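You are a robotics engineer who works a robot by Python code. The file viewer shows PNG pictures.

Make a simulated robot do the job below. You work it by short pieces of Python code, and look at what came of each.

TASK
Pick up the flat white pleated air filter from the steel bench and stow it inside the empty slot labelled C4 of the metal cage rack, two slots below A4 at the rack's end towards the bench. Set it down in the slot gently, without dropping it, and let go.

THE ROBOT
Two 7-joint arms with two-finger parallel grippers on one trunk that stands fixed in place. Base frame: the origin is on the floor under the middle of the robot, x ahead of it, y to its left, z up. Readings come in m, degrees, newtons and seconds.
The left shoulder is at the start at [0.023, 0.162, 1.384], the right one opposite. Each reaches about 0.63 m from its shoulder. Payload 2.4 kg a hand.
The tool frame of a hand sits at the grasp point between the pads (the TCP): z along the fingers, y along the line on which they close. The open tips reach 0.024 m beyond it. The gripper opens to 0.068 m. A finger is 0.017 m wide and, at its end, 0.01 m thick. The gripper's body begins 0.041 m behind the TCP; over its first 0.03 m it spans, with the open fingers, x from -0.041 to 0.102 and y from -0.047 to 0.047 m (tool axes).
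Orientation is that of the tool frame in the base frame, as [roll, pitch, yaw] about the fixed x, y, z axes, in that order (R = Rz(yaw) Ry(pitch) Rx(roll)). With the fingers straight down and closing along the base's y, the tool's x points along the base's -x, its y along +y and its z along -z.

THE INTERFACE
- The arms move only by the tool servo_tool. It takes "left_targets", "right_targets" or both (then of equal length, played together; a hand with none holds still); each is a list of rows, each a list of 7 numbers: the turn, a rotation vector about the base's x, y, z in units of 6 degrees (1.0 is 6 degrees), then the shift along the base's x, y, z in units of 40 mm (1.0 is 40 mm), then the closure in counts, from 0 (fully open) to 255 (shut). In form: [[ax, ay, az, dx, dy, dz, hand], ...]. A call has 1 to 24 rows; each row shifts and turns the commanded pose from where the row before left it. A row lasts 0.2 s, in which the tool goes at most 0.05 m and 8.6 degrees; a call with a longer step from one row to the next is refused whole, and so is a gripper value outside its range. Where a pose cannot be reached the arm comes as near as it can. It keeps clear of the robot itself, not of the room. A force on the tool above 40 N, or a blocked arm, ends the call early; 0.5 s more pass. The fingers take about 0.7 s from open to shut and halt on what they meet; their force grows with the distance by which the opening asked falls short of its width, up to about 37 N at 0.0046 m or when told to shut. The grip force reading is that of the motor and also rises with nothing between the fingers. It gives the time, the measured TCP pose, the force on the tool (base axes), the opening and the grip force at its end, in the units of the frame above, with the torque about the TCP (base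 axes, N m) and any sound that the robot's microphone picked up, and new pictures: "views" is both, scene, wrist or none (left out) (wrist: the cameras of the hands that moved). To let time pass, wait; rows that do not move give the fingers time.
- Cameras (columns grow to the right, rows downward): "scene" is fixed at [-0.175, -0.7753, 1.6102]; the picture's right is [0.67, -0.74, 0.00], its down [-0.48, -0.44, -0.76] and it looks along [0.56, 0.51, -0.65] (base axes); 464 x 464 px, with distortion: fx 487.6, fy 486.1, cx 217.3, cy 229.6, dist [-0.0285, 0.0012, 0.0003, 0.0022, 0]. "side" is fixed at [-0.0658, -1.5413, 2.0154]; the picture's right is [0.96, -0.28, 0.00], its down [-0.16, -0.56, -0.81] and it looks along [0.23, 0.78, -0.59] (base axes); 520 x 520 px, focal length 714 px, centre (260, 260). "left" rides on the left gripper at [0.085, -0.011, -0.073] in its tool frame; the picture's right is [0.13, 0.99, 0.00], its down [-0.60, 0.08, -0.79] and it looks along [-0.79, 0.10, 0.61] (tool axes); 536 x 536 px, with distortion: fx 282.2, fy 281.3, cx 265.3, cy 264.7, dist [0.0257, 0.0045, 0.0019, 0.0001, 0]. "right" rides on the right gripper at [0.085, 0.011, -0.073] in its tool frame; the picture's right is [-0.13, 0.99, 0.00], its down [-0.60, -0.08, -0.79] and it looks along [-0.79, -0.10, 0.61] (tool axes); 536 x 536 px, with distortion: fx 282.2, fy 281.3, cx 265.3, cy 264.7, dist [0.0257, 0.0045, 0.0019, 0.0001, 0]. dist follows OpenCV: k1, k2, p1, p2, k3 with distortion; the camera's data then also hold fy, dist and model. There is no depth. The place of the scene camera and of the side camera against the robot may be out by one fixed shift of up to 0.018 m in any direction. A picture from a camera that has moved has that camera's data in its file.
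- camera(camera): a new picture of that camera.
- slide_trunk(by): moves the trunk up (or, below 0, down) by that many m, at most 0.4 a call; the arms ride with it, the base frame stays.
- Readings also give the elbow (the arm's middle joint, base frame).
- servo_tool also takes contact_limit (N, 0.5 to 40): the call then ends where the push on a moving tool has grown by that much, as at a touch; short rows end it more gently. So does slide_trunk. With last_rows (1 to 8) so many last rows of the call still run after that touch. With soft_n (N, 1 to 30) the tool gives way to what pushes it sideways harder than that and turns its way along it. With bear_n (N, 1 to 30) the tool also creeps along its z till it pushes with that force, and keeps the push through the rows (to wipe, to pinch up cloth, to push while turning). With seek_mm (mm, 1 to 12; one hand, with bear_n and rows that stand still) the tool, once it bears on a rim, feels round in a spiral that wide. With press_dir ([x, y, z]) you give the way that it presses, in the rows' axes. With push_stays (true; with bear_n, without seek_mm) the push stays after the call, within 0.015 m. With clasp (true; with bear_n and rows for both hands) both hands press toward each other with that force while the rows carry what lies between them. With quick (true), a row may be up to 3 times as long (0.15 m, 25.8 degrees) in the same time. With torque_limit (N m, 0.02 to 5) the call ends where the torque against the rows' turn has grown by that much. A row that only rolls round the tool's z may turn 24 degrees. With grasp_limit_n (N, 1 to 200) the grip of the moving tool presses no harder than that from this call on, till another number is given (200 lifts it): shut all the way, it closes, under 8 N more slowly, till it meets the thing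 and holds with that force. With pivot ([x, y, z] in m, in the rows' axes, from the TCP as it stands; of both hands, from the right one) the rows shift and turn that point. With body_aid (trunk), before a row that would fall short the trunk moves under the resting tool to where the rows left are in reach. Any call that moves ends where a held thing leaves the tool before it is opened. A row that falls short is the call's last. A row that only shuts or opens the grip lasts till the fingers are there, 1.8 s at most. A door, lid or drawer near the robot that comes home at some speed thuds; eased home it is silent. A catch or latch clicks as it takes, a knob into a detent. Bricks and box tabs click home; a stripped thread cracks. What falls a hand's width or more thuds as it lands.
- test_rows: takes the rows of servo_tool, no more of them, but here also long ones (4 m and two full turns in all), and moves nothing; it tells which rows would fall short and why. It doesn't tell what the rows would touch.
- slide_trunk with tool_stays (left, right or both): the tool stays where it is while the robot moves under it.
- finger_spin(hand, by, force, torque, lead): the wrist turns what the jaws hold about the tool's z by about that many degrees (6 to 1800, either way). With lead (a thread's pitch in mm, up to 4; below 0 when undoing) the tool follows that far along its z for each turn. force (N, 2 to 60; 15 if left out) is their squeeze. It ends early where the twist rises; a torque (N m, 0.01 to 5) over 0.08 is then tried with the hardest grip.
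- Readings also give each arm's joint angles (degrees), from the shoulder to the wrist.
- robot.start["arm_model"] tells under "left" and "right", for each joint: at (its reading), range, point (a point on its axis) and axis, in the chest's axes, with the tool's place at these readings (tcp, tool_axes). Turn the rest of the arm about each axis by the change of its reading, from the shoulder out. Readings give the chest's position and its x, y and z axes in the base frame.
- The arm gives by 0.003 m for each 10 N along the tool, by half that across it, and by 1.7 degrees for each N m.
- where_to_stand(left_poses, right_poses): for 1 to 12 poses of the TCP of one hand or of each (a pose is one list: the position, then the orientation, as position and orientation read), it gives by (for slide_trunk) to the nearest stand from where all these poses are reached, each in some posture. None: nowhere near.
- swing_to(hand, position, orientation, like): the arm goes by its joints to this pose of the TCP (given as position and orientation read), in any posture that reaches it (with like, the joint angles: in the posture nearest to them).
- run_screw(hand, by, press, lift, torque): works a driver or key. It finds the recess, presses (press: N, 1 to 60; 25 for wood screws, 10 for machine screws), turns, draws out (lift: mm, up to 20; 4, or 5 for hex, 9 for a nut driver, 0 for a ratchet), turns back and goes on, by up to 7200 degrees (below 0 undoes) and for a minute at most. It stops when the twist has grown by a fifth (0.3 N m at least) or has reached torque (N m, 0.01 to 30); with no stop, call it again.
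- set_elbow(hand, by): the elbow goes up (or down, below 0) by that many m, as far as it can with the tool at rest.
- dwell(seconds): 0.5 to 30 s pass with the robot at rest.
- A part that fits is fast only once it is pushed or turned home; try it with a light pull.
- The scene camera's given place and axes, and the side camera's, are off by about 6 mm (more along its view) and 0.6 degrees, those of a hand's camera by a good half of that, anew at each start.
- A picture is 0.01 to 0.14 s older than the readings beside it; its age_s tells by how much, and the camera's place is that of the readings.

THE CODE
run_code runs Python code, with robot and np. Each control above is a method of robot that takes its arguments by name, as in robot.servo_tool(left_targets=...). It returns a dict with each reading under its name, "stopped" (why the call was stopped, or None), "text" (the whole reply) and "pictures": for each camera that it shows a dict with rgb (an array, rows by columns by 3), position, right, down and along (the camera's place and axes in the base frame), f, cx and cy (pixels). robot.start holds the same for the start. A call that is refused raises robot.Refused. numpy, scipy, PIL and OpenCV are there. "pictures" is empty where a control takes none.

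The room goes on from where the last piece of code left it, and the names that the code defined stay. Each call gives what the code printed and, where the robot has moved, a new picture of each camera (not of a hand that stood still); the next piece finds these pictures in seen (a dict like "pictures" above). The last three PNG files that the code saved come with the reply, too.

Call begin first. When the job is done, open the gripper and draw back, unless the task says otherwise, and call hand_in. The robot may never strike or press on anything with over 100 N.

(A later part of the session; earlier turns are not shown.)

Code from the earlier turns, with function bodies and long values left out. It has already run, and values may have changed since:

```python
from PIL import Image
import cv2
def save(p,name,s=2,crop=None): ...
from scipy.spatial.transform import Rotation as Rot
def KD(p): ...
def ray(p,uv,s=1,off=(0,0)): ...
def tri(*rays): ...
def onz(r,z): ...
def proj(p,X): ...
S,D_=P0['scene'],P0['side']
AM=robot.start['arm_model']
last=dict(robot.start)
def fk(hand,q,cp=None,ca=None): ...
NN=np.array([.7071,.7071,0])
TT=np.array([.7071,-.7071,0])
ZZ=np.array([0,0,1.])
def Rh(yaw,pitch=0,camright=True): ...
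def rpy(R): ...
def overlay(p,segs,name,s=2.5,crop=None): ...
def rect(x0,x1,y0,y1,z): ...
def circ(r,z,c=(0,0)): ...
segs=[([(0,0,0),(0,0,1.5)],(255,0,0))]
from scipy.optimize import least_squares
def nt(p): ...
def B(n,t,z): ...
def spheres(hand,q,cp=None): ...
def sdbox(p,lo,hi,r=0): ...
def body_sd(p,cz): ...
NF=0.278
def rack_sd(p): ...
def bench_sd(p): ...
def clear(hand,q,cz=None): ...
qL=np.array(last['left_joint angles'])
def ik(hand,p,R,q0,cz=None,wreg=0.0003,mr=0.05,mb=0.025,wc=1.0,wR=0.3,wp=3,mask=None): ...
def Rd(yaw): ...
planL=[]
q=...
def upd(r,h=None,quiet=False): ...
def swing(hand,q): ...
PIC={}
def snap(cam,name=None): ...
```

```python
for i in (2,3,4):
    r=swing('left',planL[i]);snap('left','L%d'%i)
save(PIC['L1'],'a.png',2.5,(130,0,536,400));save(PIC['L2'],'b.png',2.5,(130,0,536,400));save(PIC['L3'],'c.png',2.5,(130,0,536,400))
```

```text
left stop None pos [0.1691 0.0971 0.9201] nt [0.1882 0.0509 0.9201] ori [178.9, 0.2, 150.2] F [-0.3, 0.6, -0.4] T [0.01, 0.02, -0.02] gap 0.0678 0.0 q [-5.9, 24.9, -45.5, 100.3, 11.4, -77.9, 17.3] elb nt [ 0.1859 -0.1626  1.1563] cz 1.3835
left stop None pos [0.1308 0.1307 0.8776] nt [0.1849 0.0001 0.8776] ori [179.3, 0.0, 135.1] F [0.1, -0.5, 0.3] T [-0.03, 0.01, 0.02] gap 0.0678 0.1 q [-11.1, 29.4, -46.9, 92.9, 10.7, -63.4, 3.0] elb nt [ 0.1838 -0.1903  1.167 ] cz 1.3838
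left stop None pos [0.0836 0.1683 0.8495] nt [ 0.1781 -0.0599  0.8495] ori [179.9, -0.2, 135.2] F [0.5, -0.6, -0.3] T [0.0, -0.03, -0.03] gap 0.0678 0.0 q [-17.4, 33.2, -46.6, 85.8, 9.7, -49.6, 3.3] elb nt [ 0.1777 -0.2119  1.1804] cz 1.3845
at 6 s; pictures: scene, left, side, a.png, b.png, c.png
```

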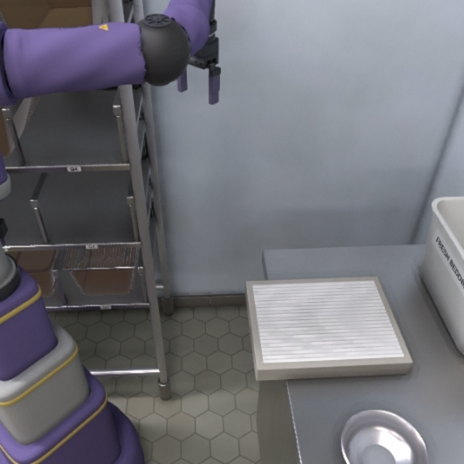

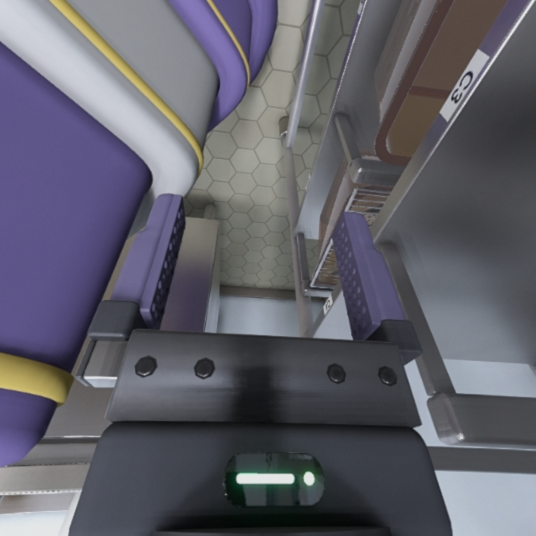

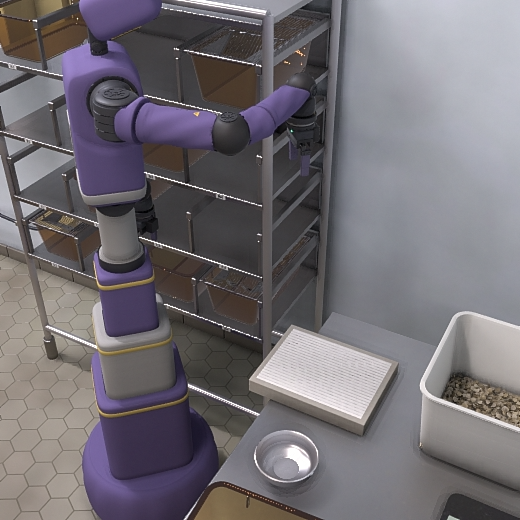

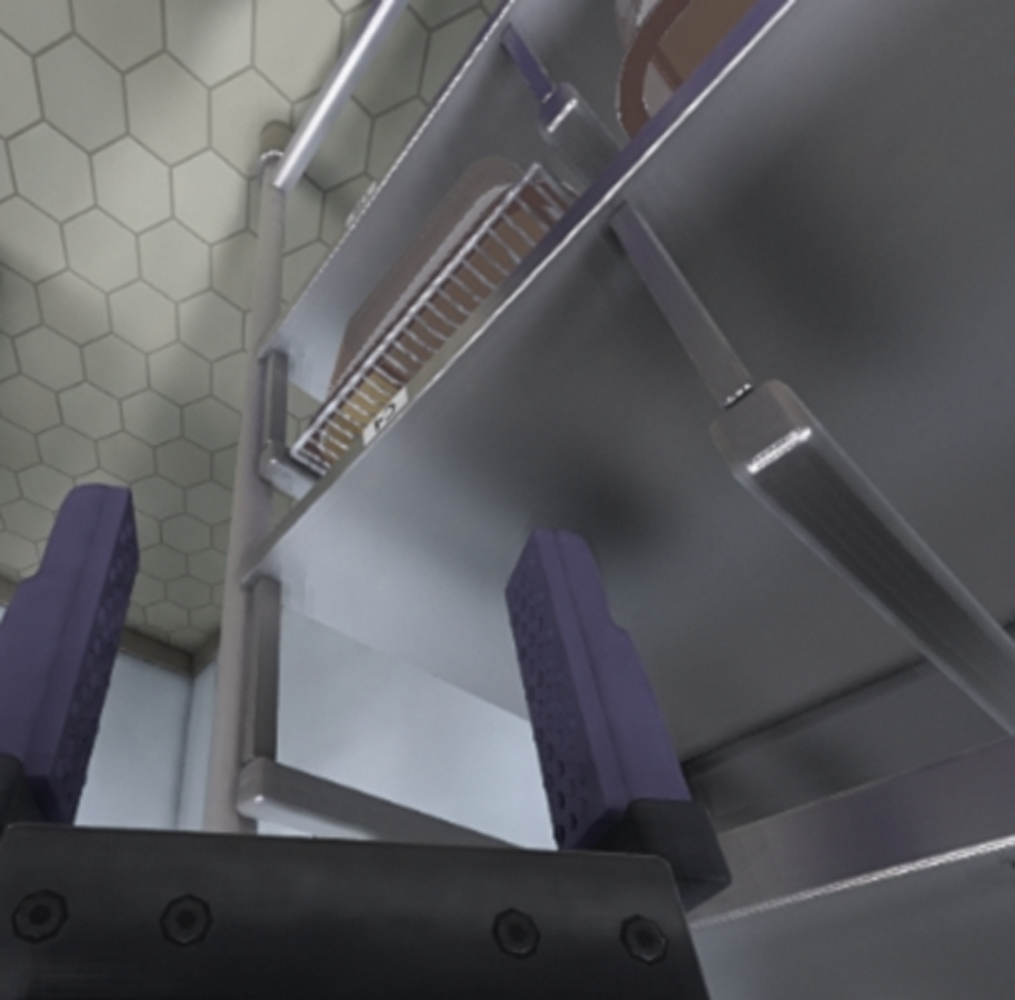

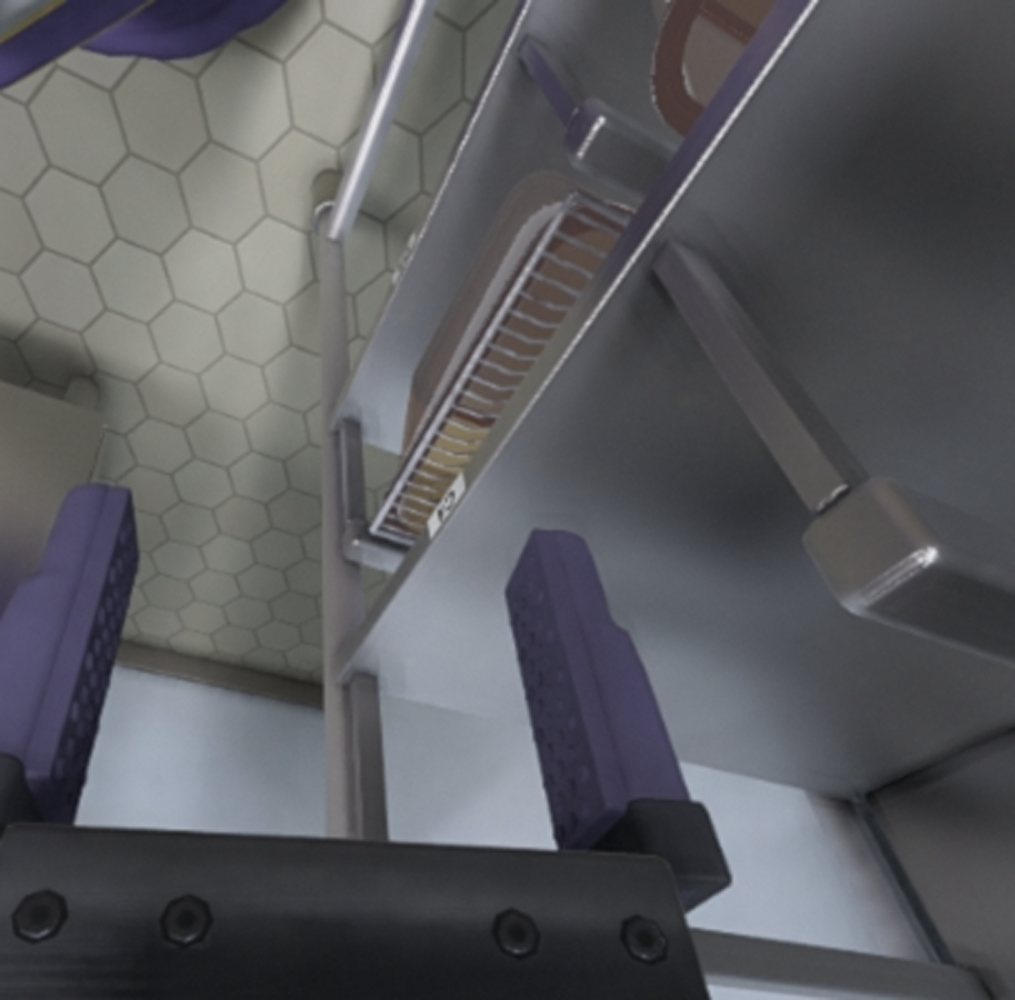

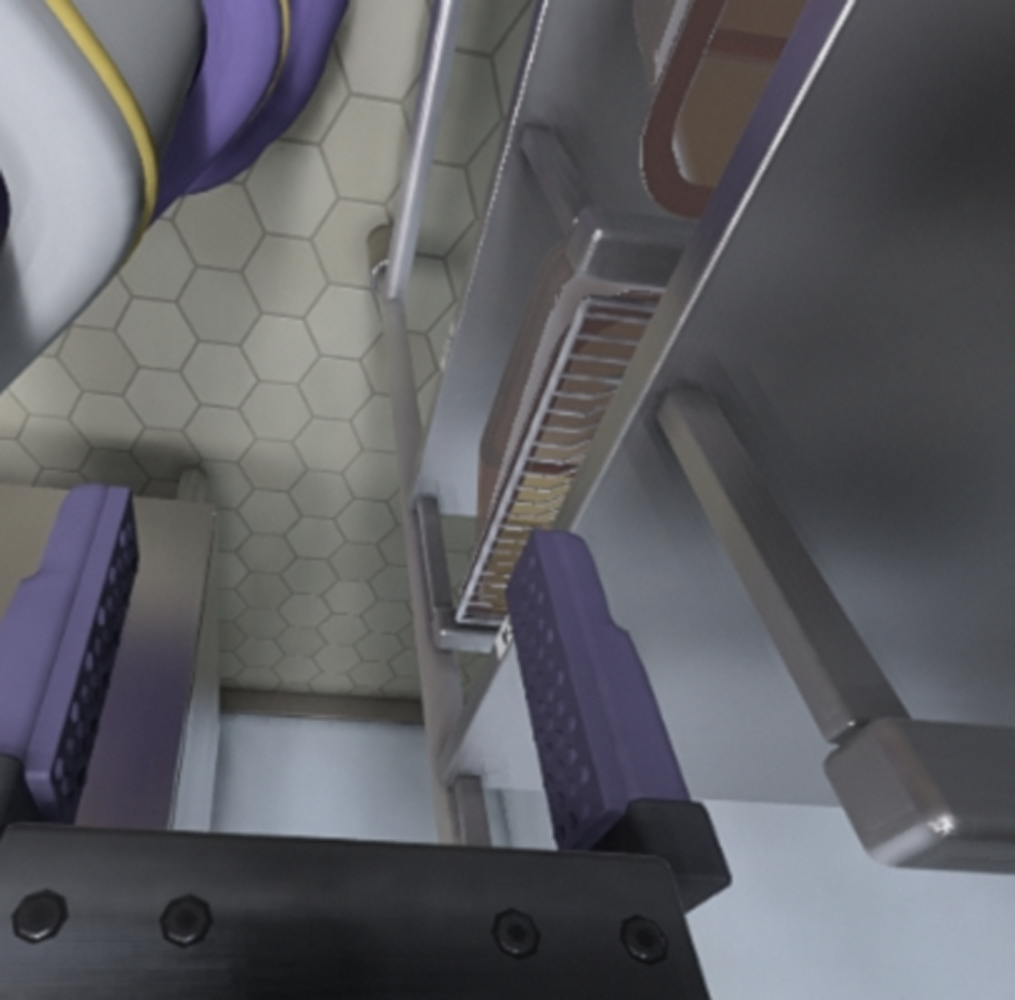

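```python
def R_(n,uv): return ray(PIC[n],uv,2.5,(130,0))
for nm,obs in [('Lpost bot +t',{'L1':(610,222),'L2':(655,268),'L3':(659,418)}),('Lpost bot -t',{'L1':(628,203),'L2':(672,243),'L3':(668,395)}),('runner',{'L1':(806,432),'L2':(930,553),'L3':(942,825)}),('Rpost bot -t',{'L1':(258,577),'L2':(353,675),'L3':(458,778)}),('C4',{'L1':(386,416),'L2':(446,506)}),('shelfR',{'L1':(243,580),'L2':(340,680),'L3':(445,775)})]:
    x,e=tri(*[R_(k,v) for k,v in obs.items()]);print(nm,nt(x),e)
for z in (.765,.77,.775):
  print(z)
  for k,uvs in {'L1':[(795,0),(622,185),(480,325),(300,520)],'L2':[(815,0),(620,280),(480,475),(350,665)],'L3':[(852,0),(690,310),(570,530),(455,755)]}.items():
    print(k,[nt(onz(R_(k,uv),z))[:2].round(3).tolist() for uv in uvs])
  print('back corner',nt(onz(R_('L2',(850,800)),z)),nt(onz(R_('L1',(690,768)),z)),nt(onz(R_('L1',(920,660)),z)))
save(PIC['L4'],'a.png',4,(330,0,536,260))
```

```text
Lpost bot +t [0.2862 0.0246 0.767 ] [0.0009, 0.0006, 0.0014]
Lpost bot -t [0.2857 0.0173 0.7668] [0.0012, 0.0008, 0.0019]
runner [0.2874 0.0127 0.9025] [0.0008, 0.0005, 0.0011]
Rpost bot -t [0.2858 0.2524 0.7655] [0.0004, 0.0004, 0.0008]
C4 [0.2787 0.1349 0.7586] [0.0004, 0.0004]
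shelfR [0.2848 0.2689 0.7561] [0.0009, 0.0019, 0.0024]
0.765
L1 [[0.281, -0.041], [0.282, 0.016], [0.279, 0.078], [0.281, 0.205]]
L2 [[0.28, -0.035], [0.28, 0.032], [0.28, 0.112], [0.281, 0.245]]
L3 [[0.277, -0.065], [0.278, -0.006], [0.277, 0.071], [0.277, 0.228]]
back corner [0.6817 0.2619 0.765 ] [0.6981 0.2322 0.765 ] [0.6796 0.0599 0.765 ]
0.77
L1 [[0.279, -0.04], [0.279, 0.015], [0.276, 0.077], [0.278, 0.201]]
L2 [[0.277, -0.035], [0.278, 0.03], [0.277, 0.109], [0.279, 0.239]]
L3 [[0.274, -0.065], [0.275, -0.008], [0.274, 0.067], [0.274, 0.22]]
back corner [0.6702 0.2555 0.77  ] [0.688 0.228 0.77 ] [0.6698 0.0589 0.77  ]
0.775
L1 [[0.276, -0.039], [0.276, 0.015], [0.274, 0.076], [0.276, 0.197]]
L2 [[0.274, -0.035], [0.275, 0.029], [0.274, 0.105], [0.276, 0.233]]
L3 [[0.272, -0.066], [0.272, -0.01], [0.271, 0.063], [0.271, 0.212]]
back corner [0.6587 0.2491 0.775 ] [0.6779 0.2239 0.775 ] [0.66   0.0578 0.775 ]
at 6 s; pictures: a.png
```

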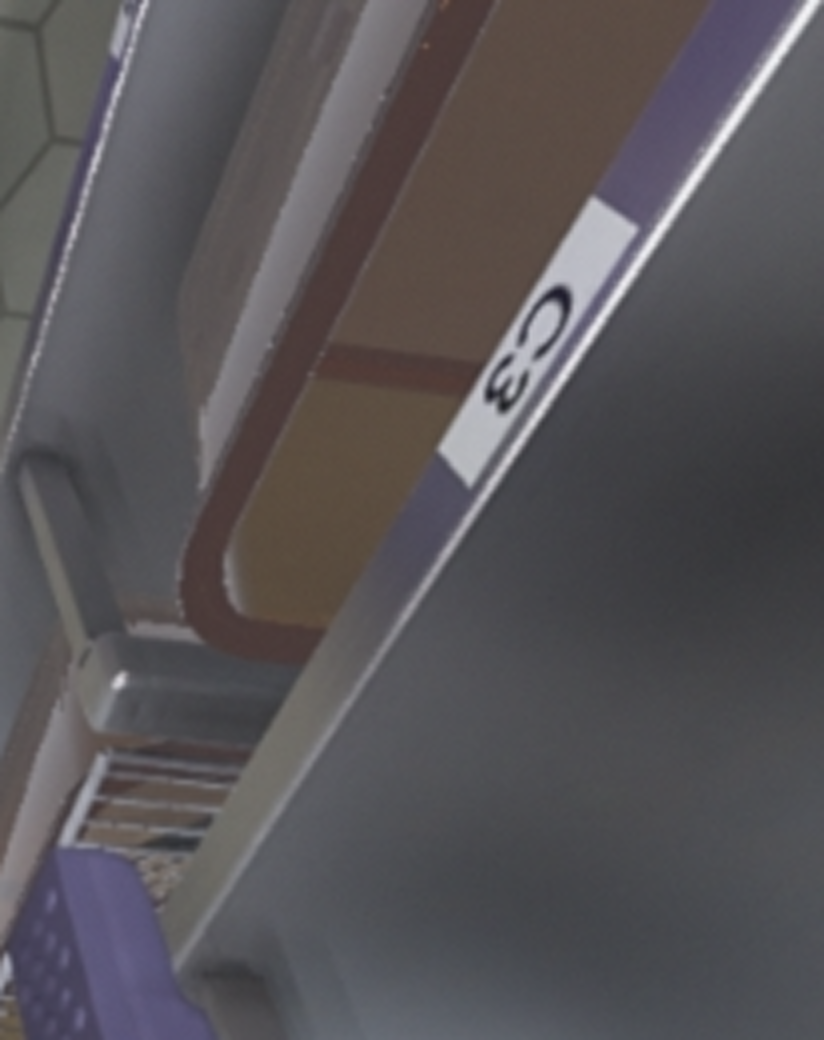

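```python
for i in (5,6):
    r=swing('left',planL[i])
print([c.min().round(3) for c in clear('left',np.array(last['left_joint angles']),1.085)])
# explore right-arm postures
seq=[('pre',-.117,.43,.91,-45),('grasp',-.117,.526,.91,-45),('lift',-.117,.5,.96,-45),('a',-.1,.43,.96,-20),('b',-.05,.35,.95,10),('c',-.02,.27,.9,35),('d',-.01,.2,.82,55),('e',.08,.16,.8,50),('f',.16,.14,.8,45),('g',.25,.138,.78,45)]
for cz in (1.135,1.085):
  print(cz)
  best=[]
  for q0 in ([20,30,-30,90,0,0,0],[20,30,-30,90,90,-50,-90],[20,30,-30,90,-90,50,90],[20,30,-30,90,0,-50,90],[20,30,-30,90,0,-50,-90]):
    q=np.array(q0,float);out=[]
    for nm,n,t,z,yw in seq:
        q,e,er=ik('right',B(n,t,z),Rh(yw),q,cz,wreg=0.0001,mr=0.0,mb=0.03);out.append((nm,q.round(0),round(e,4),round(er,1),nt(fk('right',q,[.008,0,cz])[0][3]).round(3)))
    best.append((sum(o[2]+o[3]/100 for o in out),out))
  best.sort(key=lambda x:x[0]);print([round(b[0],3) for b in best])
  for o in best[0][1]:print(o)
```

```text
left stop None pos [0.0194 0.2044 0.8195] nt [ 0.1582 -0.1308  0.8195] ori [179.9, -0.1, 135.2] F [-0.1, -0.1, 0.5] T [0.03, -0.02, -0.03] gap 0.0678 0.0 q [-24.1, 33.3, -45.9, 73.6, 4.5, -33.2, 5.7] elb nt [ 0.1609 -0.2314  1.1846] cz 1.3845
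left stop None pos [-0.0585  0.2257  0.7993] nt [ 0.1182 -0.201   0.7993] ori [180.0, -0.2, 135.2] F [0.6, 0.3, -0.1] T [-0.03, -0.01, -0.03] gap 0.0678 0.0 q [-31.3, 26.6, -39.3, 55.9, -9.3, -15.6, 10.2] elb nt [ 0.1242 -0.2354  1.184 ] cz 1.3845
[np.float64(0.107), np.float64(0.052), np.float64(0.665)]
1.135
[np.float64(0.001), np.float64(0.006), np.float64(0.008), np.float64(0.01), np.float64(0.14)]
('pre', array([ -10.,   81.,  -56.,  124.,  -47., -103.,   43.]), np.float64(0.0), np.float64(0.0), array([-0.261,  0.298,  1.074]))
('grasp', array([ -1.,  81., -50., 105., -40., -81.,  46.]), np.float64(0.0), np.float64(0.0), array([-0.252,  0.306,  1.076]))
('lift', array([ -1.,  94., -52., 122., -33., -89.,  46.]), np.float64(0.0), np.float64(0.0), array([-0.257,  0.311,  1.129]))
('a', array([-11., 103., -64., 130., -61., -91.,  60.]), np.float64(0.0), np.float64(0.0), array([-0.255,  0.311,  1.162]))
('b', array([-18., 101., -66., 131., -92., -83.,  60.]), np.float64(0.0), np.float64(0.0), array([-0.256,  0.312,  1.153]))
('c', array([ -16.,   87.,  -67.,  121., -119.,  -67.,   64.]), np.float64(0.0), np.float64(0.0), array([-0.267,  0.298,  1.097]))
('d', array([  -6.,   68.,  -77.,   99., -145.,  -61.,   77.]), np.float64(0.0), np.float64(0.0), array([-0.254,  0.275,  1.021]))
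('e', array([  -5.,   49.,  -72.,   99., -138.,  -44.,   66.]), np.float64(0.0), np.float64(0.0), array([-0.222,  0.241,  0.961]))
('f', array([  -5.,   32.,  -65.,   95., -131.,  -32.,   55.]), np.float64(0.0), np.float64(0.0), array([-0.181,  0.201,  0.92 ]))
('g', array([  14.,   16.,  -78.,   73., -119.,  -36.,   54.]), np.float64(0.0001), np.float64(0.1), array([-0.085,  0.204,  0.906]))
1.085
[np.float64(0.081), np.float64(0.082), np.float64(0.083), np.float64(0.229), np.float64(0.337)]
('pre', array([-36.,   4.,  30., 136., -44., -30., -28.]), np.float64(0.0), np.float64(0.0), array([-0.207,  0.065,  0.881]))
('grasp', array([-20.,  22.,  31., 115., -35., -32., -29.]), np.float64(0.0), np.float64(0.0), array([-0.21 ,  0.163,  0.874]))
('lift', array([-26.,  27.,  34., 131., -25., -45., -34.]), np.float64(0.0), np.float64(0.0), array([-0.236,  0.163,  0.891]))
('a', array([-54.,  24.,  44., 139., -15., -15., -28.]), np.float64(0.0011), np.float64(0.9), array([-0.292,  0.097,  0.946]))
('b', array([-61.,  19.,  44., 139., -39.,  22.,  -4.]), np.float64(0.002), np.float64(2.0), array([-0.297,  0.069,  0.964]))
('c', array([-61.,  17.,  33., 133., -43.,  46., -14.]), np.float64(0.0), np.float64(0.0), array([-0.29 ,  0.058,  0.959]))
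('d', array([-54.,  19.,  17., 115., -49.,  65., -28.]), np.float64(0.0), np.float64(0.0), array([-0.278,  0.073,  0.936]))
('e', array([-45.,   8.,  -0., 115., -65.,  50., -28.]), np.float64(0.0019), np.float64(0.8), array([-0.23 ,  0.048,  0.901]))
('f', array([-20.,  29., -43., 109.,   9.,  17., -93.]), np.float64(0.0034), np.float64(3.2), array([-0.21 ,  0.16 ,  0.874]))
('g', array([  20.,   23.,  -84.,   92.,   86.,   36., -148.]), np.float64(0.0002), np.float64(0.3), array([-0.092,  0.237,  0.87 ]))
at 8 s; pictures: scene, left, side
```

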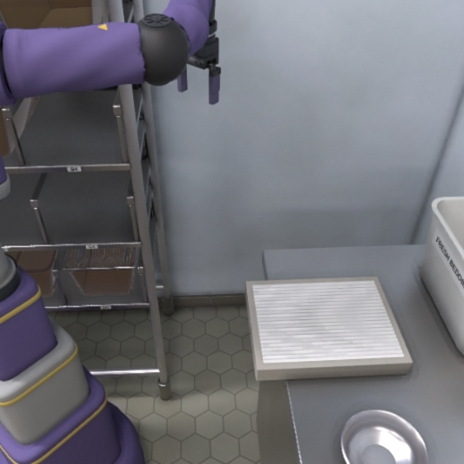

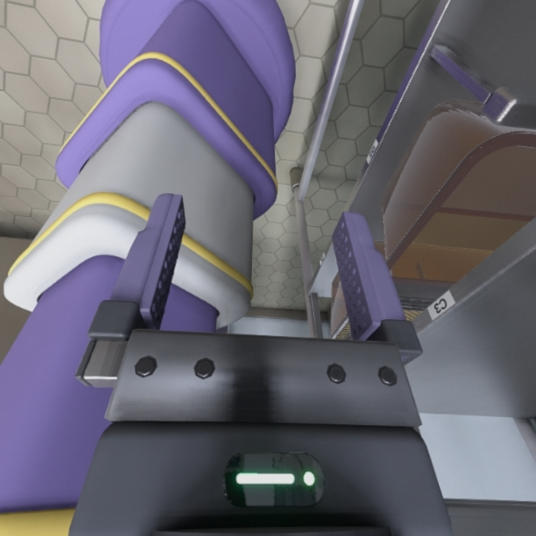

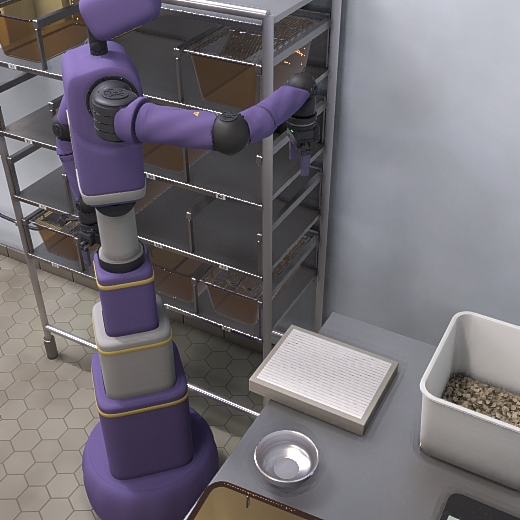

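```python
GR={'left':0,'right':0}
def pose(h): return np.array(last[h+'_position']),Rot.from_euler('xyz',last[h+'_orientation'],degrees=True).as_matrix()
def rows_to(h,wps,step=0.02,rstep=4,grip=None,start=None):
    p,R=pose(h) if start is None else start
    g=GR[h] if grip is None else grip
    rows=[]
    for p1,R1 in wps:
        R1=R if R1 is None else R1
        d=np.array(p1)-p;rv=np.degrees(Rot.from_matrix(R1@R.T).as_rotvec())
        n=int(max(1,np.ceil(np.linalg.norm(d)/step-1e-6),np.ceil(np.linalg.norm(rv)/rstep-1e-6)))
        rows+=[[float(x) for x in np.r_[rv/n/6,d/n/.04]]+[g]]*n
        p,R=np.array(p1),R1
    return rows
def go(h,wps,step=0.02,rstep=4,grip=None,test=True,**kw):
    rows=rows_to(h,wps,step,rstep,grip)
    if grip is not None: GR[h]=grip
    for i in range(0,len(rows),24):
        if test:
            t=robot.test_rows(**{h+'_targets':rows[i:i+24]})['text']
            if 'every row is in reach' not in t: print('TEST',t);return None
        r=upd(robot.servo_tool(**{h+'_targets':rows[i:i+24]},**kw),h)
        if r['stopped']: print(r['text']);break
    return r
upd(robot.slide_trunk(by=-0.15))
r=go('right',[(B(0.0,.47,1.08),Rd(-45))],0.025,5)
snap('right','R0')
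r=go('right',[(B(-.117,.48,1.06),Rd(-45))],0.025,5)
snap('right','R1')
save(PIC['R0'],'a.png',2);save(PIC['R1'],'b.png',2)
```

```text
left stop None pos [-0.058   0.225   0.6504] nt [ 0.1181 -0.2001  0.6504] ori [179.9, -0.2, 135.2] F [1.0, 0.8, -0.2] T [-0.01, 0.01, -0.06] gap 0.0678 0.1 q [-32.4, 23.7, -31.8, 55.4, -5.9, -14.2, -0.2] elb nt [ 0.1198 -0.2294  1.0369] cz 1.2339
right stop None pos [ 0.4142 -0.1784  1.0875] nt [0.1667 0.419  1.0875] ori [-180.0, -0.2, 180.0] F [-0.5, 0.7, 0.6] T [0.01, 0.0, -0.02] gap 0.0681 0.1 q [86.3, 40.6, -74.9, 82.0, -96.4, 100.2, -139.8] elb nt [-0.051   0.3746  1.2205] cz 1.2339
right stop None pos [ 0.3305 -0.3349  1.0794] nt [-0.0031  0.4705  1.0794] ori [179.9, 0.0, 134.9] F [1.0, 0.8, -0.4] T [-0.03, 0.0, -0.03] gap 0.0681 0.1 q [79.1, 75.5, -70.5, 97.2, -92.7, 96.6, -113.9] elb nt [-0.192   0.354   1.2209] cz 1.2348
right stop None pos [ 0.2581 -0.4187  1.0618] nt [-0.1136  0.4786  1.0618] ori [-180.0, 0.1, 134.9] F [-0.6, 0.7, 0.5] T [-0.02, 0.01, -0.04] gap 0.0681 0.1 q [72.4, 95.7, -72.7, 98.5, -88.6, 86.9, -131.9] elb nt [-0.2618  0.3086  1.2418] cz 1.2348
at 15 s; pictures: scene, right, left, side, a.png, b.png
```

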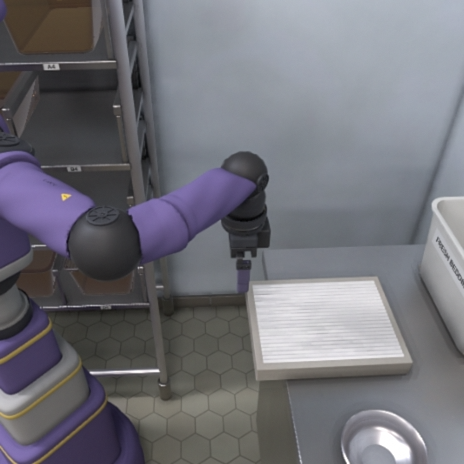

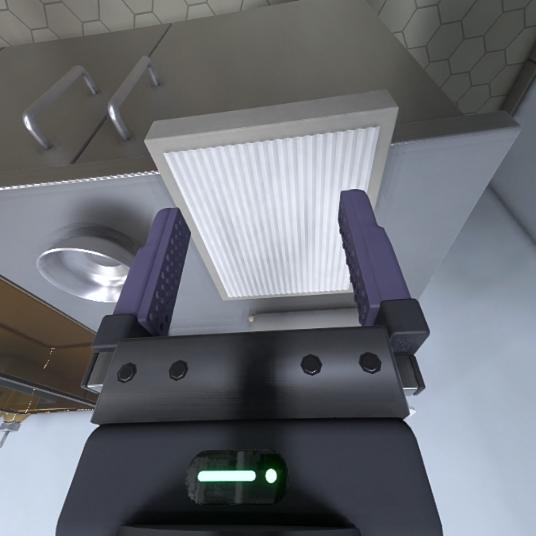

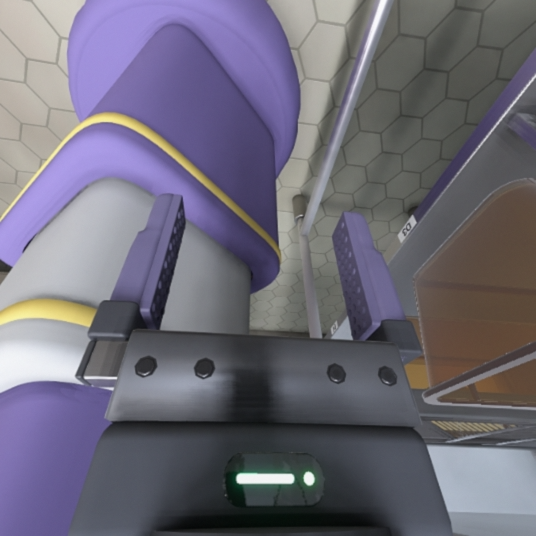

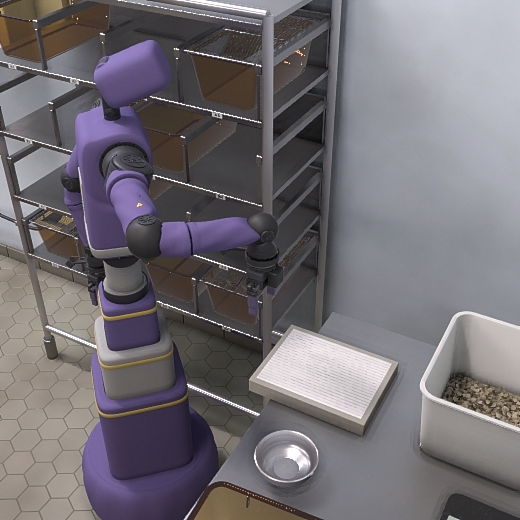

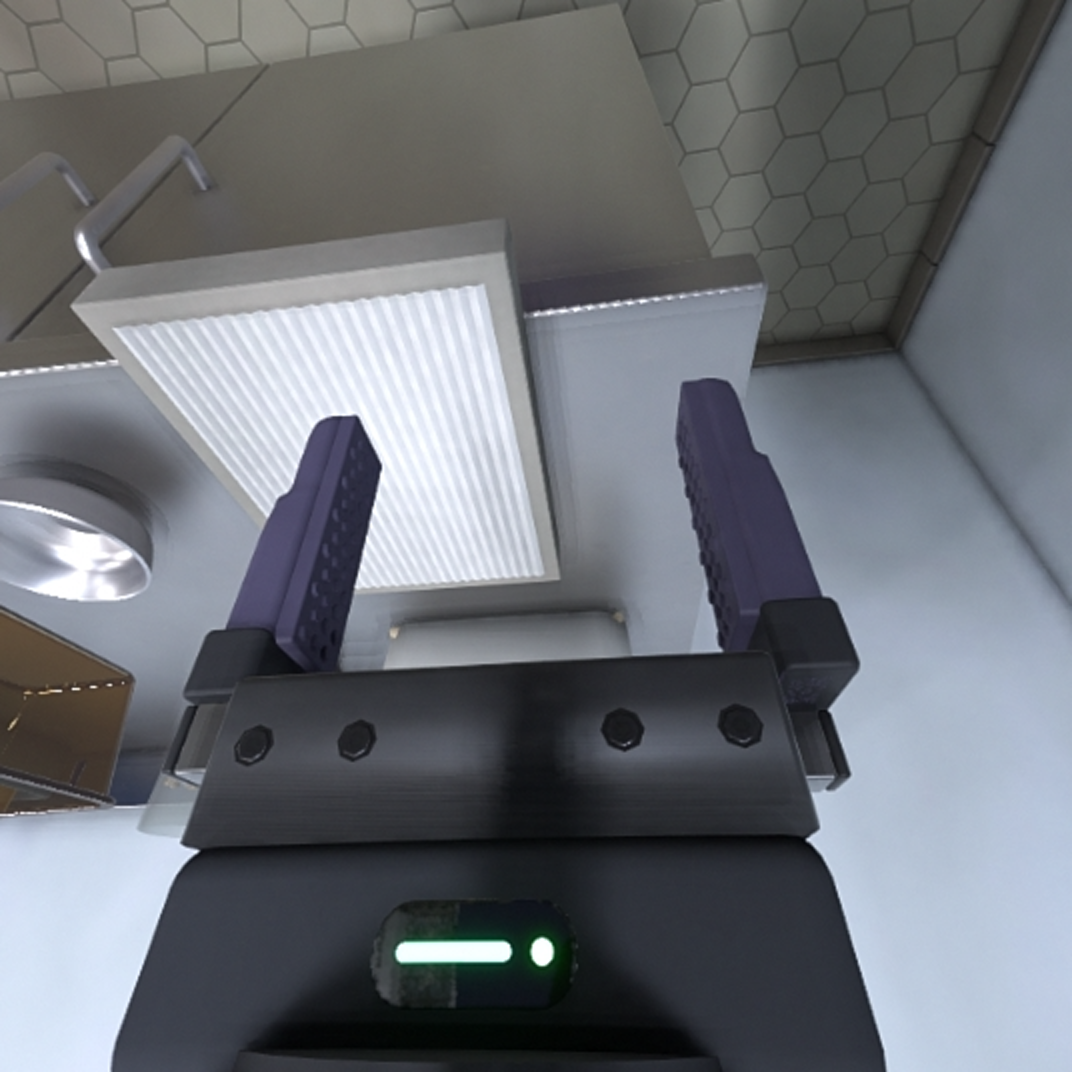

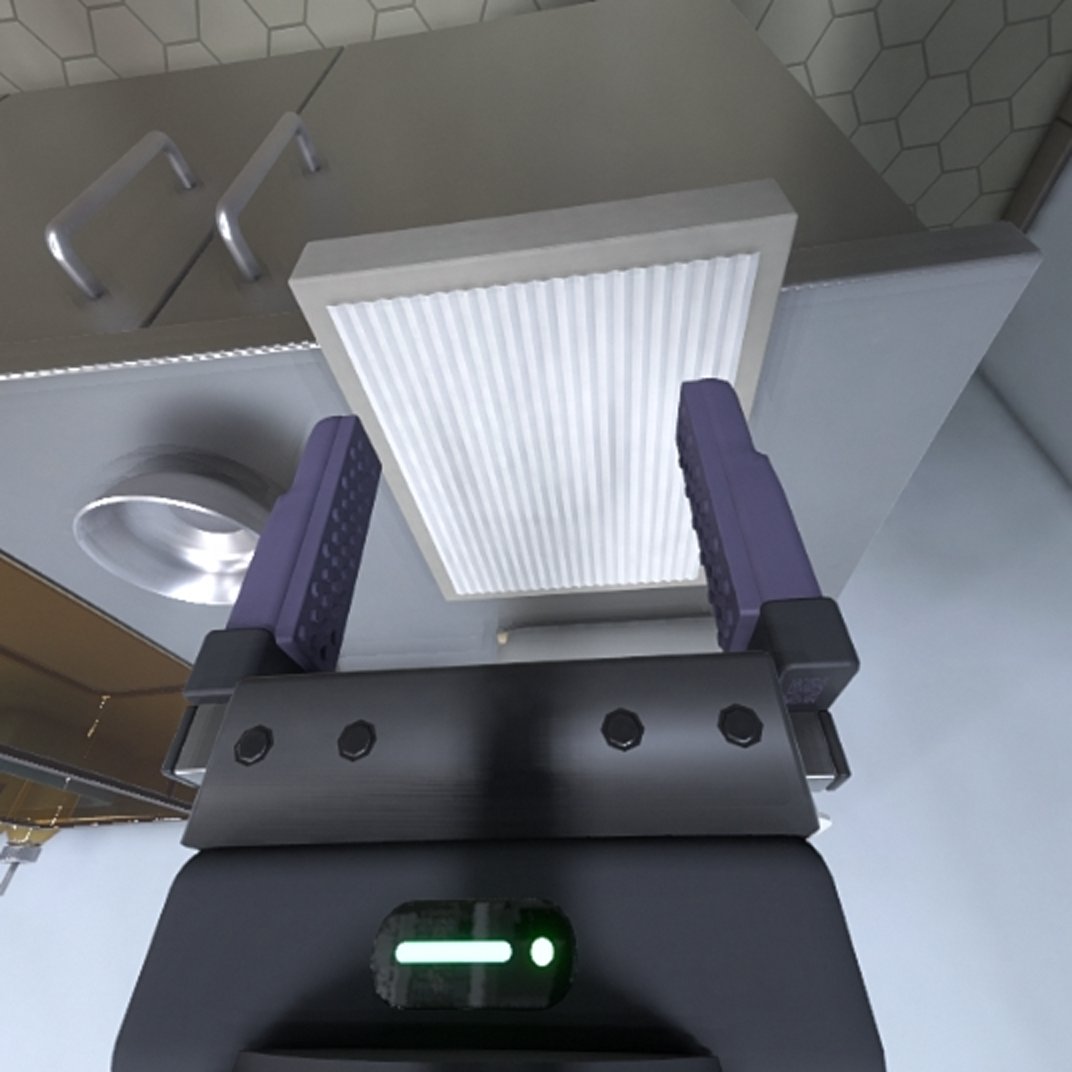

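```python
def R2(n,uv): return ray(PIC[n],uv,2)
for nm,a,b in [('top f4',(72,305),(289,282)),('bot f4',(104,268),(307,242)),('top f1',(506,251),(797,213)),('bot f1',(507,218),(773,178)),('bench top corner',(766,285),(1041,255)),('bench bot corner',(752,254),(1008,222)),('handle',(180,140),(292,117)),('inner f4',(112,328),(327,306)),('inner f1',(485,285),(760,252))]:
    x,e=tri(R2('R0',a),R2('R1',b));print(nm,nt(x),e)
for z in (.925,.93):
    print(z,nt(onz(R2('R0',(559,579)),z)),nt(onz(R2('R1',(445,600)),z)))
print([nt(onz(R2('R1',uv),.9)) for uv in [(0,376),(318,345),(785,290),(1041,255)]])
```

```text
top f4 [-0.2188  0.5028  0.9108] [0.0001, 0.0001]
bot f4 [-0.2188  0.5024  0.8782] [0.0001, 0.0001]
top f1 [-0.0183  0.5024  0.9114] [0.0002, 0.0002]
bot f1 [-0.0188  0.5031  0.8789] [0.0004, 0.0004]
bench top corner [0.1062 0.5538 0.8777] [0.0003, 0.0003]
bench bot corner [0.1058 0.5526 0.8482] [0.0004, 0.0004]
handle [-0.3232  0.5357  0.57  ] [0.0007, 0.0007]
inner f4 [-0.2062  0.5133  0.9144] [0.0002, 0.0002]
inner f1 [-0.0297  0.5145  0.9138] [0.0005, 0.0005]
0.925 [-0.0188  0.744   0.925 ] [-0.2127  0.7399  0.925 ]
0.93 [-0.0182  0.7362  0.93  ] [-0.2101  0.7317  0.93  ]
[array([-0.3873,  0.5378,  0.9   ]), array([-0.2255,  0.5395,  0.9   ]), array([-0.0112,  0.5401,  0.9   ]), array([0.0878, 0.5395, 0.9   ])]
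at 15 s; pictures: none, as the robot has not moved
```

```python
def bench_sd(p): return np.minimum(sdbox(nt(p),(-1.5,.535,0),(.11,1.3,.88)),sdbox(nt(p),(-.9,.55,0),(-.5,.9,1.05)))
def filt_sd(p): return sdbox(nt(p),(-.219,.503,.878),(-.018,.765,.912))
FN,FZ=-.1186,.895
qR=np.array(last['right_joint angles'])
qp,e,er=ik('right',B(FN,.45,FZ),Rh(-45),np.array([-10,75,-50,120,-47,-95,43.]),1.135,wreg=0.0001,mr=0,mb=.03);print(qp,e,er)
def chk(h,qs,cz=None):
    for a,b in zip(qs[:-1],qs[1:]):
        for u in np.linspace(0,1,7):
            q=a+(b-a)*u;c=clear(h,q,cz);cp=np.array(last['chest position']);cp[2]=cp[2] if cz is None else cz
            s,pts,tcp,R=spheres(h,q,cp)
            print(q.round(0),'tcp',nt(tcp).round(2),'rack %.3f body %.3f bench %.3f filt %.3f'%(c[0].min(),c[1][1:].min(),c[2].min(),(filt_sd(s[:,:3])-s[:,3]).min()))
qm=np.array([45,85,-65,105,-70,0,-45.])
chk('right',[qR,qm,qp])
```

```text
[-12.4143  78.8479 -50.7128 117.7954 -47.3767 -98.0699  45.4261] 2.2911679920097457e-06 0.0015476872909999434
[  72.   96.  -73.   98.  -89.   87. -132.] tcp [-0.12  0.48  1.06] rack 0.378 body 0.145 bench 0.168 filt 0.128
[  68.   94.  -71.  100.  -86.   72. -117.] tcp [-0.07  0.48  1.05] rack 0.332 body 0.145 bench 0.148 filt 0.108
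[  63.   92.  -70.  101.  -82.   58. -103.] tcp [-0.03  0.49  1.05] rack 0.290 body 0.144 bench 0.138 filt 0.097
[ 59.  90. -69. 102. -79.  43. -88.] tcp [0.01 0.49 1.05] rack 0.257 body 0.144 bench 0.136 filt 0.095
[ 54.  89. -68. 103. -76.  29. -74.] tcp [0.04 0.49 1.05] rack 0.238 body 0.144 bench 0.143 filt 0.116
[ 50.  87. -66. 104. -73.  14. -59.] tcp [0.07 0.5  1.06] rack 0.237 body 0.143 bench 0.157 filt 0.141
[ 45.  85. -65. 105. -70.   0. -45.] tcp [0.08 0.5  1.07] rack 0.232 body 0.143 bench 0.174 filt 0.149
[ 45.  85. -65. 105. -70.   0. -45.] tcp [0.08 0.5  1.07] rack 0.232 body 0.143 bench 0.174 filt 0.149
[ 35.  84. -63. 107. -66. -16. -30.] tcp [0.08 0.5  1.06] rack 0.232 body 0.142 bench 0.160 filt 0.127
[ 26.  83. -60. 109. -62. -33. -15.] tcp [0.06 0.5  1.05] rack 0.249 body 0.142 bench 0.136 filt 0.101
[ 16.  82. -58. 111. -59. -49.   0.] tcp [0.03 0.5  1.03] rack 0.275 body 0.141 bench 0.111 filt 0.080
[  7.  81. -55. 114. -55. -65.  15.] tcp [-0.01  0.49  1.02] rack 0.302 body 0.141 bench 0.092 filt 0.056
[ -3.  80. -53. 116. -51. -82.  30.] tcp [-0.06  0.47  1.  ] rack 0.329 body 0.140 bench 0.083 filt 0.041
[-12.  79. -51. 118. -47. -98.  45.] tcp [-0.12  0.45  0.99] rack 0.357 body 0.140 bench 0.091 filt 0.046
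at 15 s; pictures: none, as the robot has not moved
```

```python
r=swing('right',qm)
r=swing('right',qp)
```

```text
right stop None pos [ 0.4117 -0.2952  1.0702] nt [0.0824 0.4998 1.0702] ori [145.1, -64.6, 58.3] F [-0.1, 0.6, 0.1] T [0.01, 0.01, 0.0] gap 0.0681 0.1 q [56.6, 86.6, -77.5, 106.7, -61.9, -1.4, -52.2] elb nt [-0.235   0.3298  1.2167] cz 1.2348
right stop None pos [ 0.2343 -0.4015  0.9938] nt [-0.1182  0.4496  0.9938] ori [-90.1, 0.3, -134.8] F [0.0, 0.0, 0.8] T [0.0, -0.02, -0.04] gap 0.0681 0.0 q [-10.7, 80.2, -54.0, 118.7, -47.2, -99.4, 46.9] elb nt [-0.2565  0.3016  1.1684] cz 1.2336
at 20 s; pictures: scene, right, side
```

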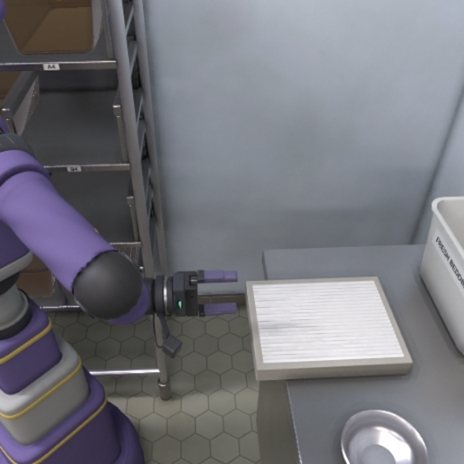

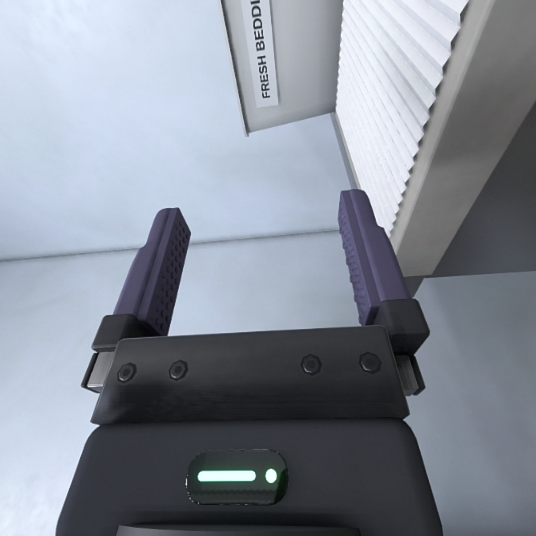

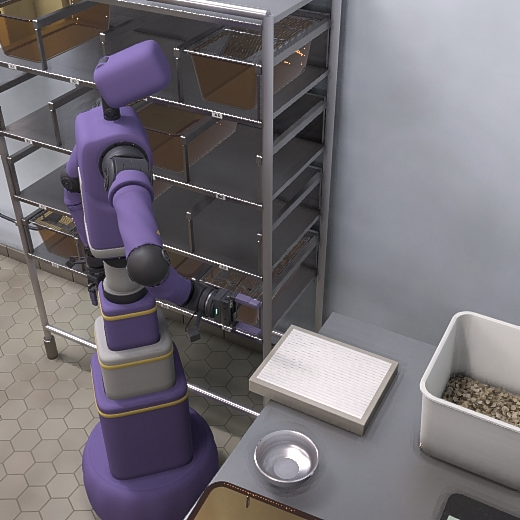

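```python
upd(robot.slide_trunk(by=-0.075))
r=go('right',[(B(FN,.465,FZ),Rh(-45))],0.01)
p=snap('right','R2')
def fbox(c,R,L0=-.017,L1=.243,w=.1,h=.016):
    out=[]
    for y in(-h,h): out.append([c+R@np.array(v) for v in [(-w,y,L0),(w,y,L0),(w,y,L1),(-w,y,L1),(-w,y,L0)]])
    for x in(-w,w):
        for z in(L0,L1): out.append([c+R@np.array([x,-h,z]),c+R@np.array([x,h,z])])
    return out
overlay(p,[(l,(255,0,0)) for l in fbox(B(FN,.52,FZ),Rh(-45))],'a.png',2)
def entry(n,th,z): return (B(n,.138+(.291-n)*np.tan(np.radians(th)),z),Rh(45+th))
path=[(B(FN,.52,FZ),Rh(-45)),(B(FN,.52,.935),Rh(-45)),(B(-.09,.45,.935),Rh(-20)),(B(-.05,.38,.93),Rh(10)),(B(-.02,.30,.90),Rh(40)),(B(-.01,.24,.83),Rh(52)),entry(-.005,10,.81),entry(.05,10,.81),entry(.1,6,.81),entry(.15,2,.805),entry(.2,0,.80),entry(.247,0,.80),entry(.247,0,.782)]
rows=rows_to('right',path,10,400)
print(robot.test_rows(right_targets=rows)['text'])
def fpts(c,R):
    g=np.array([(x,y,z) for x in np.linspace(-.1,.1,21) for y in(-.016,.016) for z in np.linspace(-.017,.243,27)]);return c+g@R.T
def rack2_sd(p):
    q=nt(p)
    return np.min([sdbox(q,(.286,.015,.766),(.297,.026,.9)),sdbox(q,(.286,.251,.766),(.297,.262,.9)),sdbox(q,(.279,-.7,.75),(.68,.27,.766)),sdbox(q,(.275,.262,0),(.305,.292,1.5)),sdbox(q,(.284,.01,.885),(.68,.031,.905)),sdbox(q,(.284,.246,.885),(.68,.267,.905))],0)
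from scipy.spatial.transform import Slerp
for (a,Ra),(b,Rb) in zip(path[:-1],path[1:]):
    sl=Slerp([0,1],Rot.from_matrix([Ra,Rb]));m=[]
    for u in np.linspace(0,1,8):
        g=fpts(a+(b-a)*u,sl(u).as_matrix());m.append([rack2_sd(g).min(),body_sd(g,1.16).min(),bench_sd(g).min()])
    print(nt(b),np.min(m,0))
```

```text
left stop None pos [-0.0591  0.2247  0.575 ] nt [ 0.1171 -0.2007  0.575 ] ori [179.9, -0.3, 135.2] F [-0.4, -0.3, 0.7] T [-0.01, 0.0, 0.01] gap 0.0678 0.1 q [-31.0, 22.3, -30.1, 53.2, -6.3, -12.6, -1.9] elb nt [ 0.116  -0.22    0.9616] cz 1.1614
right stop None pos [ 0.2341 -0.4027  0.9195] nt [-0.1192  0.4503  0.9195] ori [-90.1, 0.2, -134.7] F [0.7, -0.1, 0.1] T [-0.03, 0.0, -0.01] gap 0.0681 0.0 q [-24.0, 78.0, -38.6, 119.0, -50.2, -97.5, 45.4] elb nt [-0.2607  0.2959  1.0901] cz 1.1614
right stop None pos [ 0.2447 -0.4105  0.8948] nt [-0.1172  0.4633  0.8948] ori [-90.0, -0.3, -135.3] F [-0.1, -0.7, 1.2] T [0.02, -0.01, 0.0] gap 0.0681 0.0 q [-19.7, 71.3, -39.0, 110.0, -52.4, -91.4, 44.9] elb nt [-0.2565  0.2848  1.0688] cz 1.1614
every row is in reach
[-0.1186  0.52    0.935 ] [ 0.3615  0.3805 -0.001 ]
[-0.09   0.45   0.935] [0.2976 0.2698 0.039 ]
[-0.05  0.38  0.93] [0.1585 0.1658 0.034 ]
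[-0.02  0.3   0.9 ] [0.0439 0.078  0.0254]
[-0.01  0.24  0.83] [0.0337 0.0584 0.1229]
[-0.005   0.1902  0.81  ] [0.0253 0.0304 0.1937]
[0.05   0.1805 0.81  ] [0.0105 0.0303 0.2434]
[0.1    0.1581 0.81  ] [0.0102 0.0277 0.2531]
[0.15   0.1429 0.805 ] [0.0112 0.0375 0.2757]
[0.2   0.138 0.8  ] [0.0119 0.0802 0.2927]
[0.247 0.138 0.8  ] [0.012  0.1211 0.3058]
[0.247 0.138 0.782] [0.     0.1527 0.3203]
at 22 s; pictures: scene, right, left, side, a.png
```

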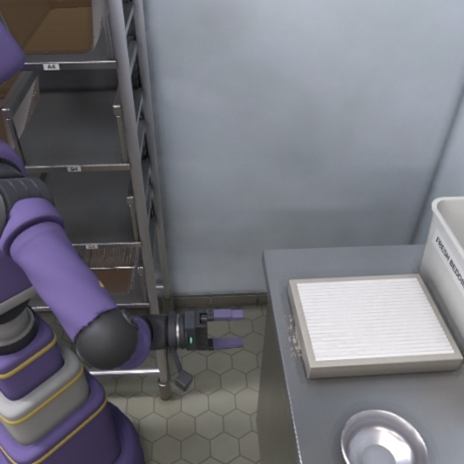

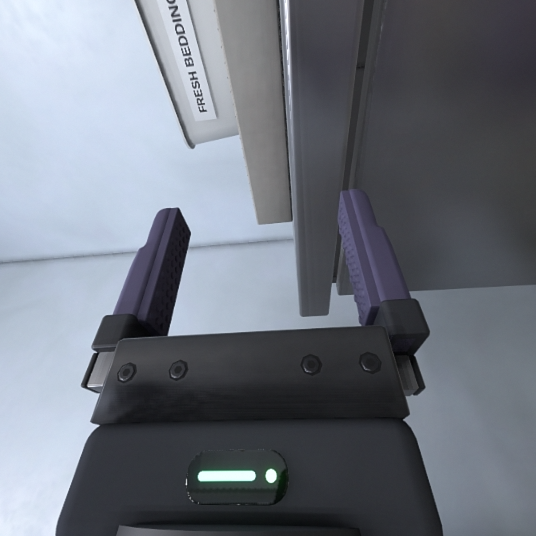

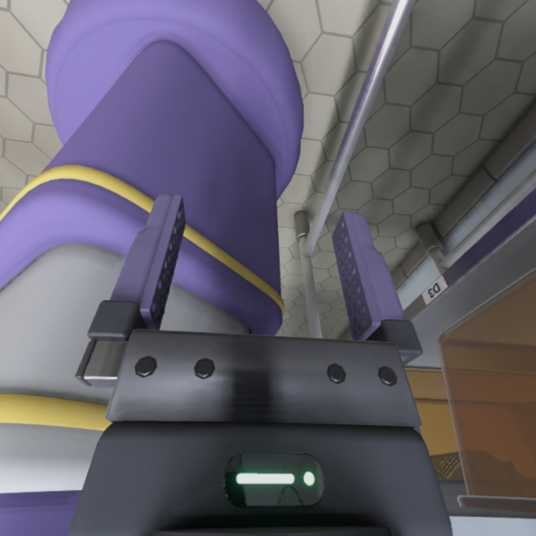

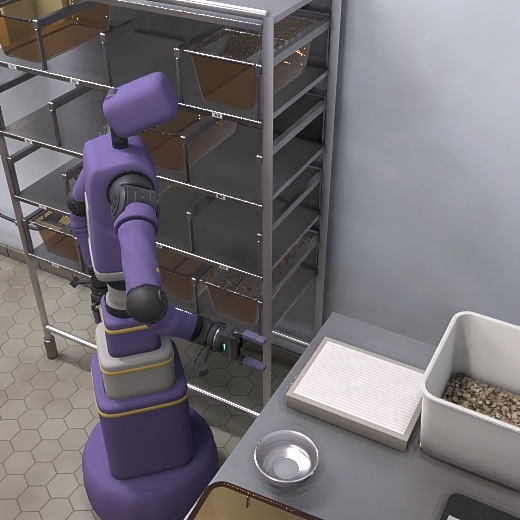

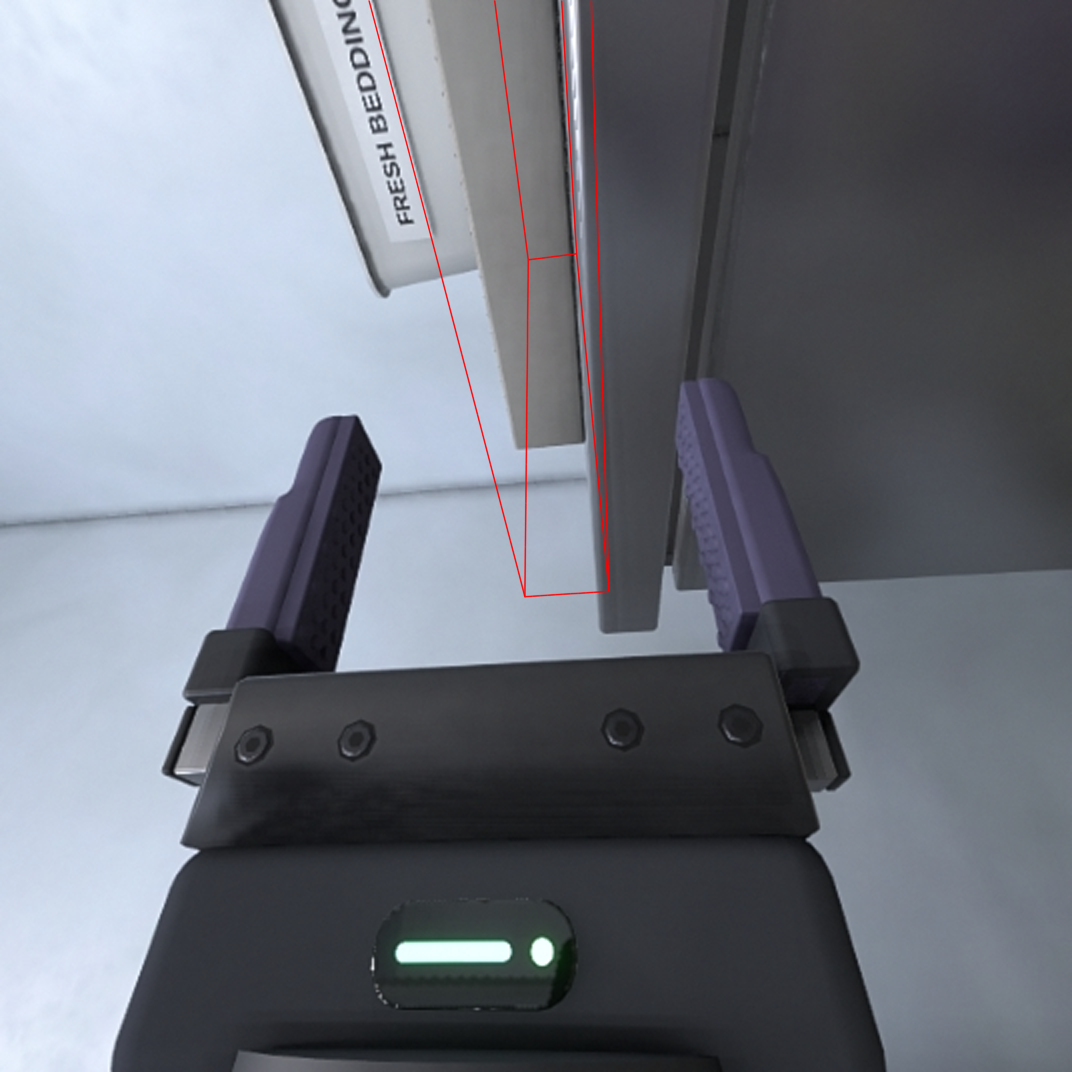

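```python
print(r['text'])
S1,D1=snap('scene','S1'),snap('side','D1')
save(S1,'a.png',4,(230,190,464,420));save(D1,'b.png',4,(240,290,520,500))
d=np.abs(S1['rgb'].astype(int)-S['rgb'].astype(int)).clip(0,85)*3
save(d.astype(np.uint8),'c.png',2)
```

```text
t: 22.3
left_position: [-0.0592, 0.2249, 0.5749]
left_orientation: [179.9, -0.2, 135.2]
left_contact_force: [1.1, 0.8, 0.2]
left_torque: [-0.02, -0.02, 0.03]
left_finger_gap: 0.0678
left_grip_force: 0.1
left_joint angles: [-31.0, 22.3, -30.1, 53.1, -6.3, -12.4, -1.9]
left_elbow: [-0.0735, 0.2376, 0.9616]
right_position: [0.2447, -0.4105, 0.8948]
right_orientation: [-90.0, -0.3, -135.3]
right_contact_force: [-0.1, -0.7, 1.2]
right_torque: [0.02, -0.01, 0.0]
right_finger_gap: 0.0681
right_grip_force: 0.0
right_joint angles: [-19.7, 71.3, -39.0, 110.0, -52.4, -91.4, 44.9]
right_elbow: [0.02, -0.3828, 1.0688]
right joints allow a turn about the tool's z of: [140.0, -220.0]
trunk travel left (down, up): [-0.372, 0.478]
chest position: [0.02, 0.0001, 1.1614]
chest axes: [[0.9972, 0.0001, -0.0753], [0.0, 1.0, 0.001], [0.0753, -0.001, 0.9972]]
at 22 s; pictures: a.png, b.png, c.png
```

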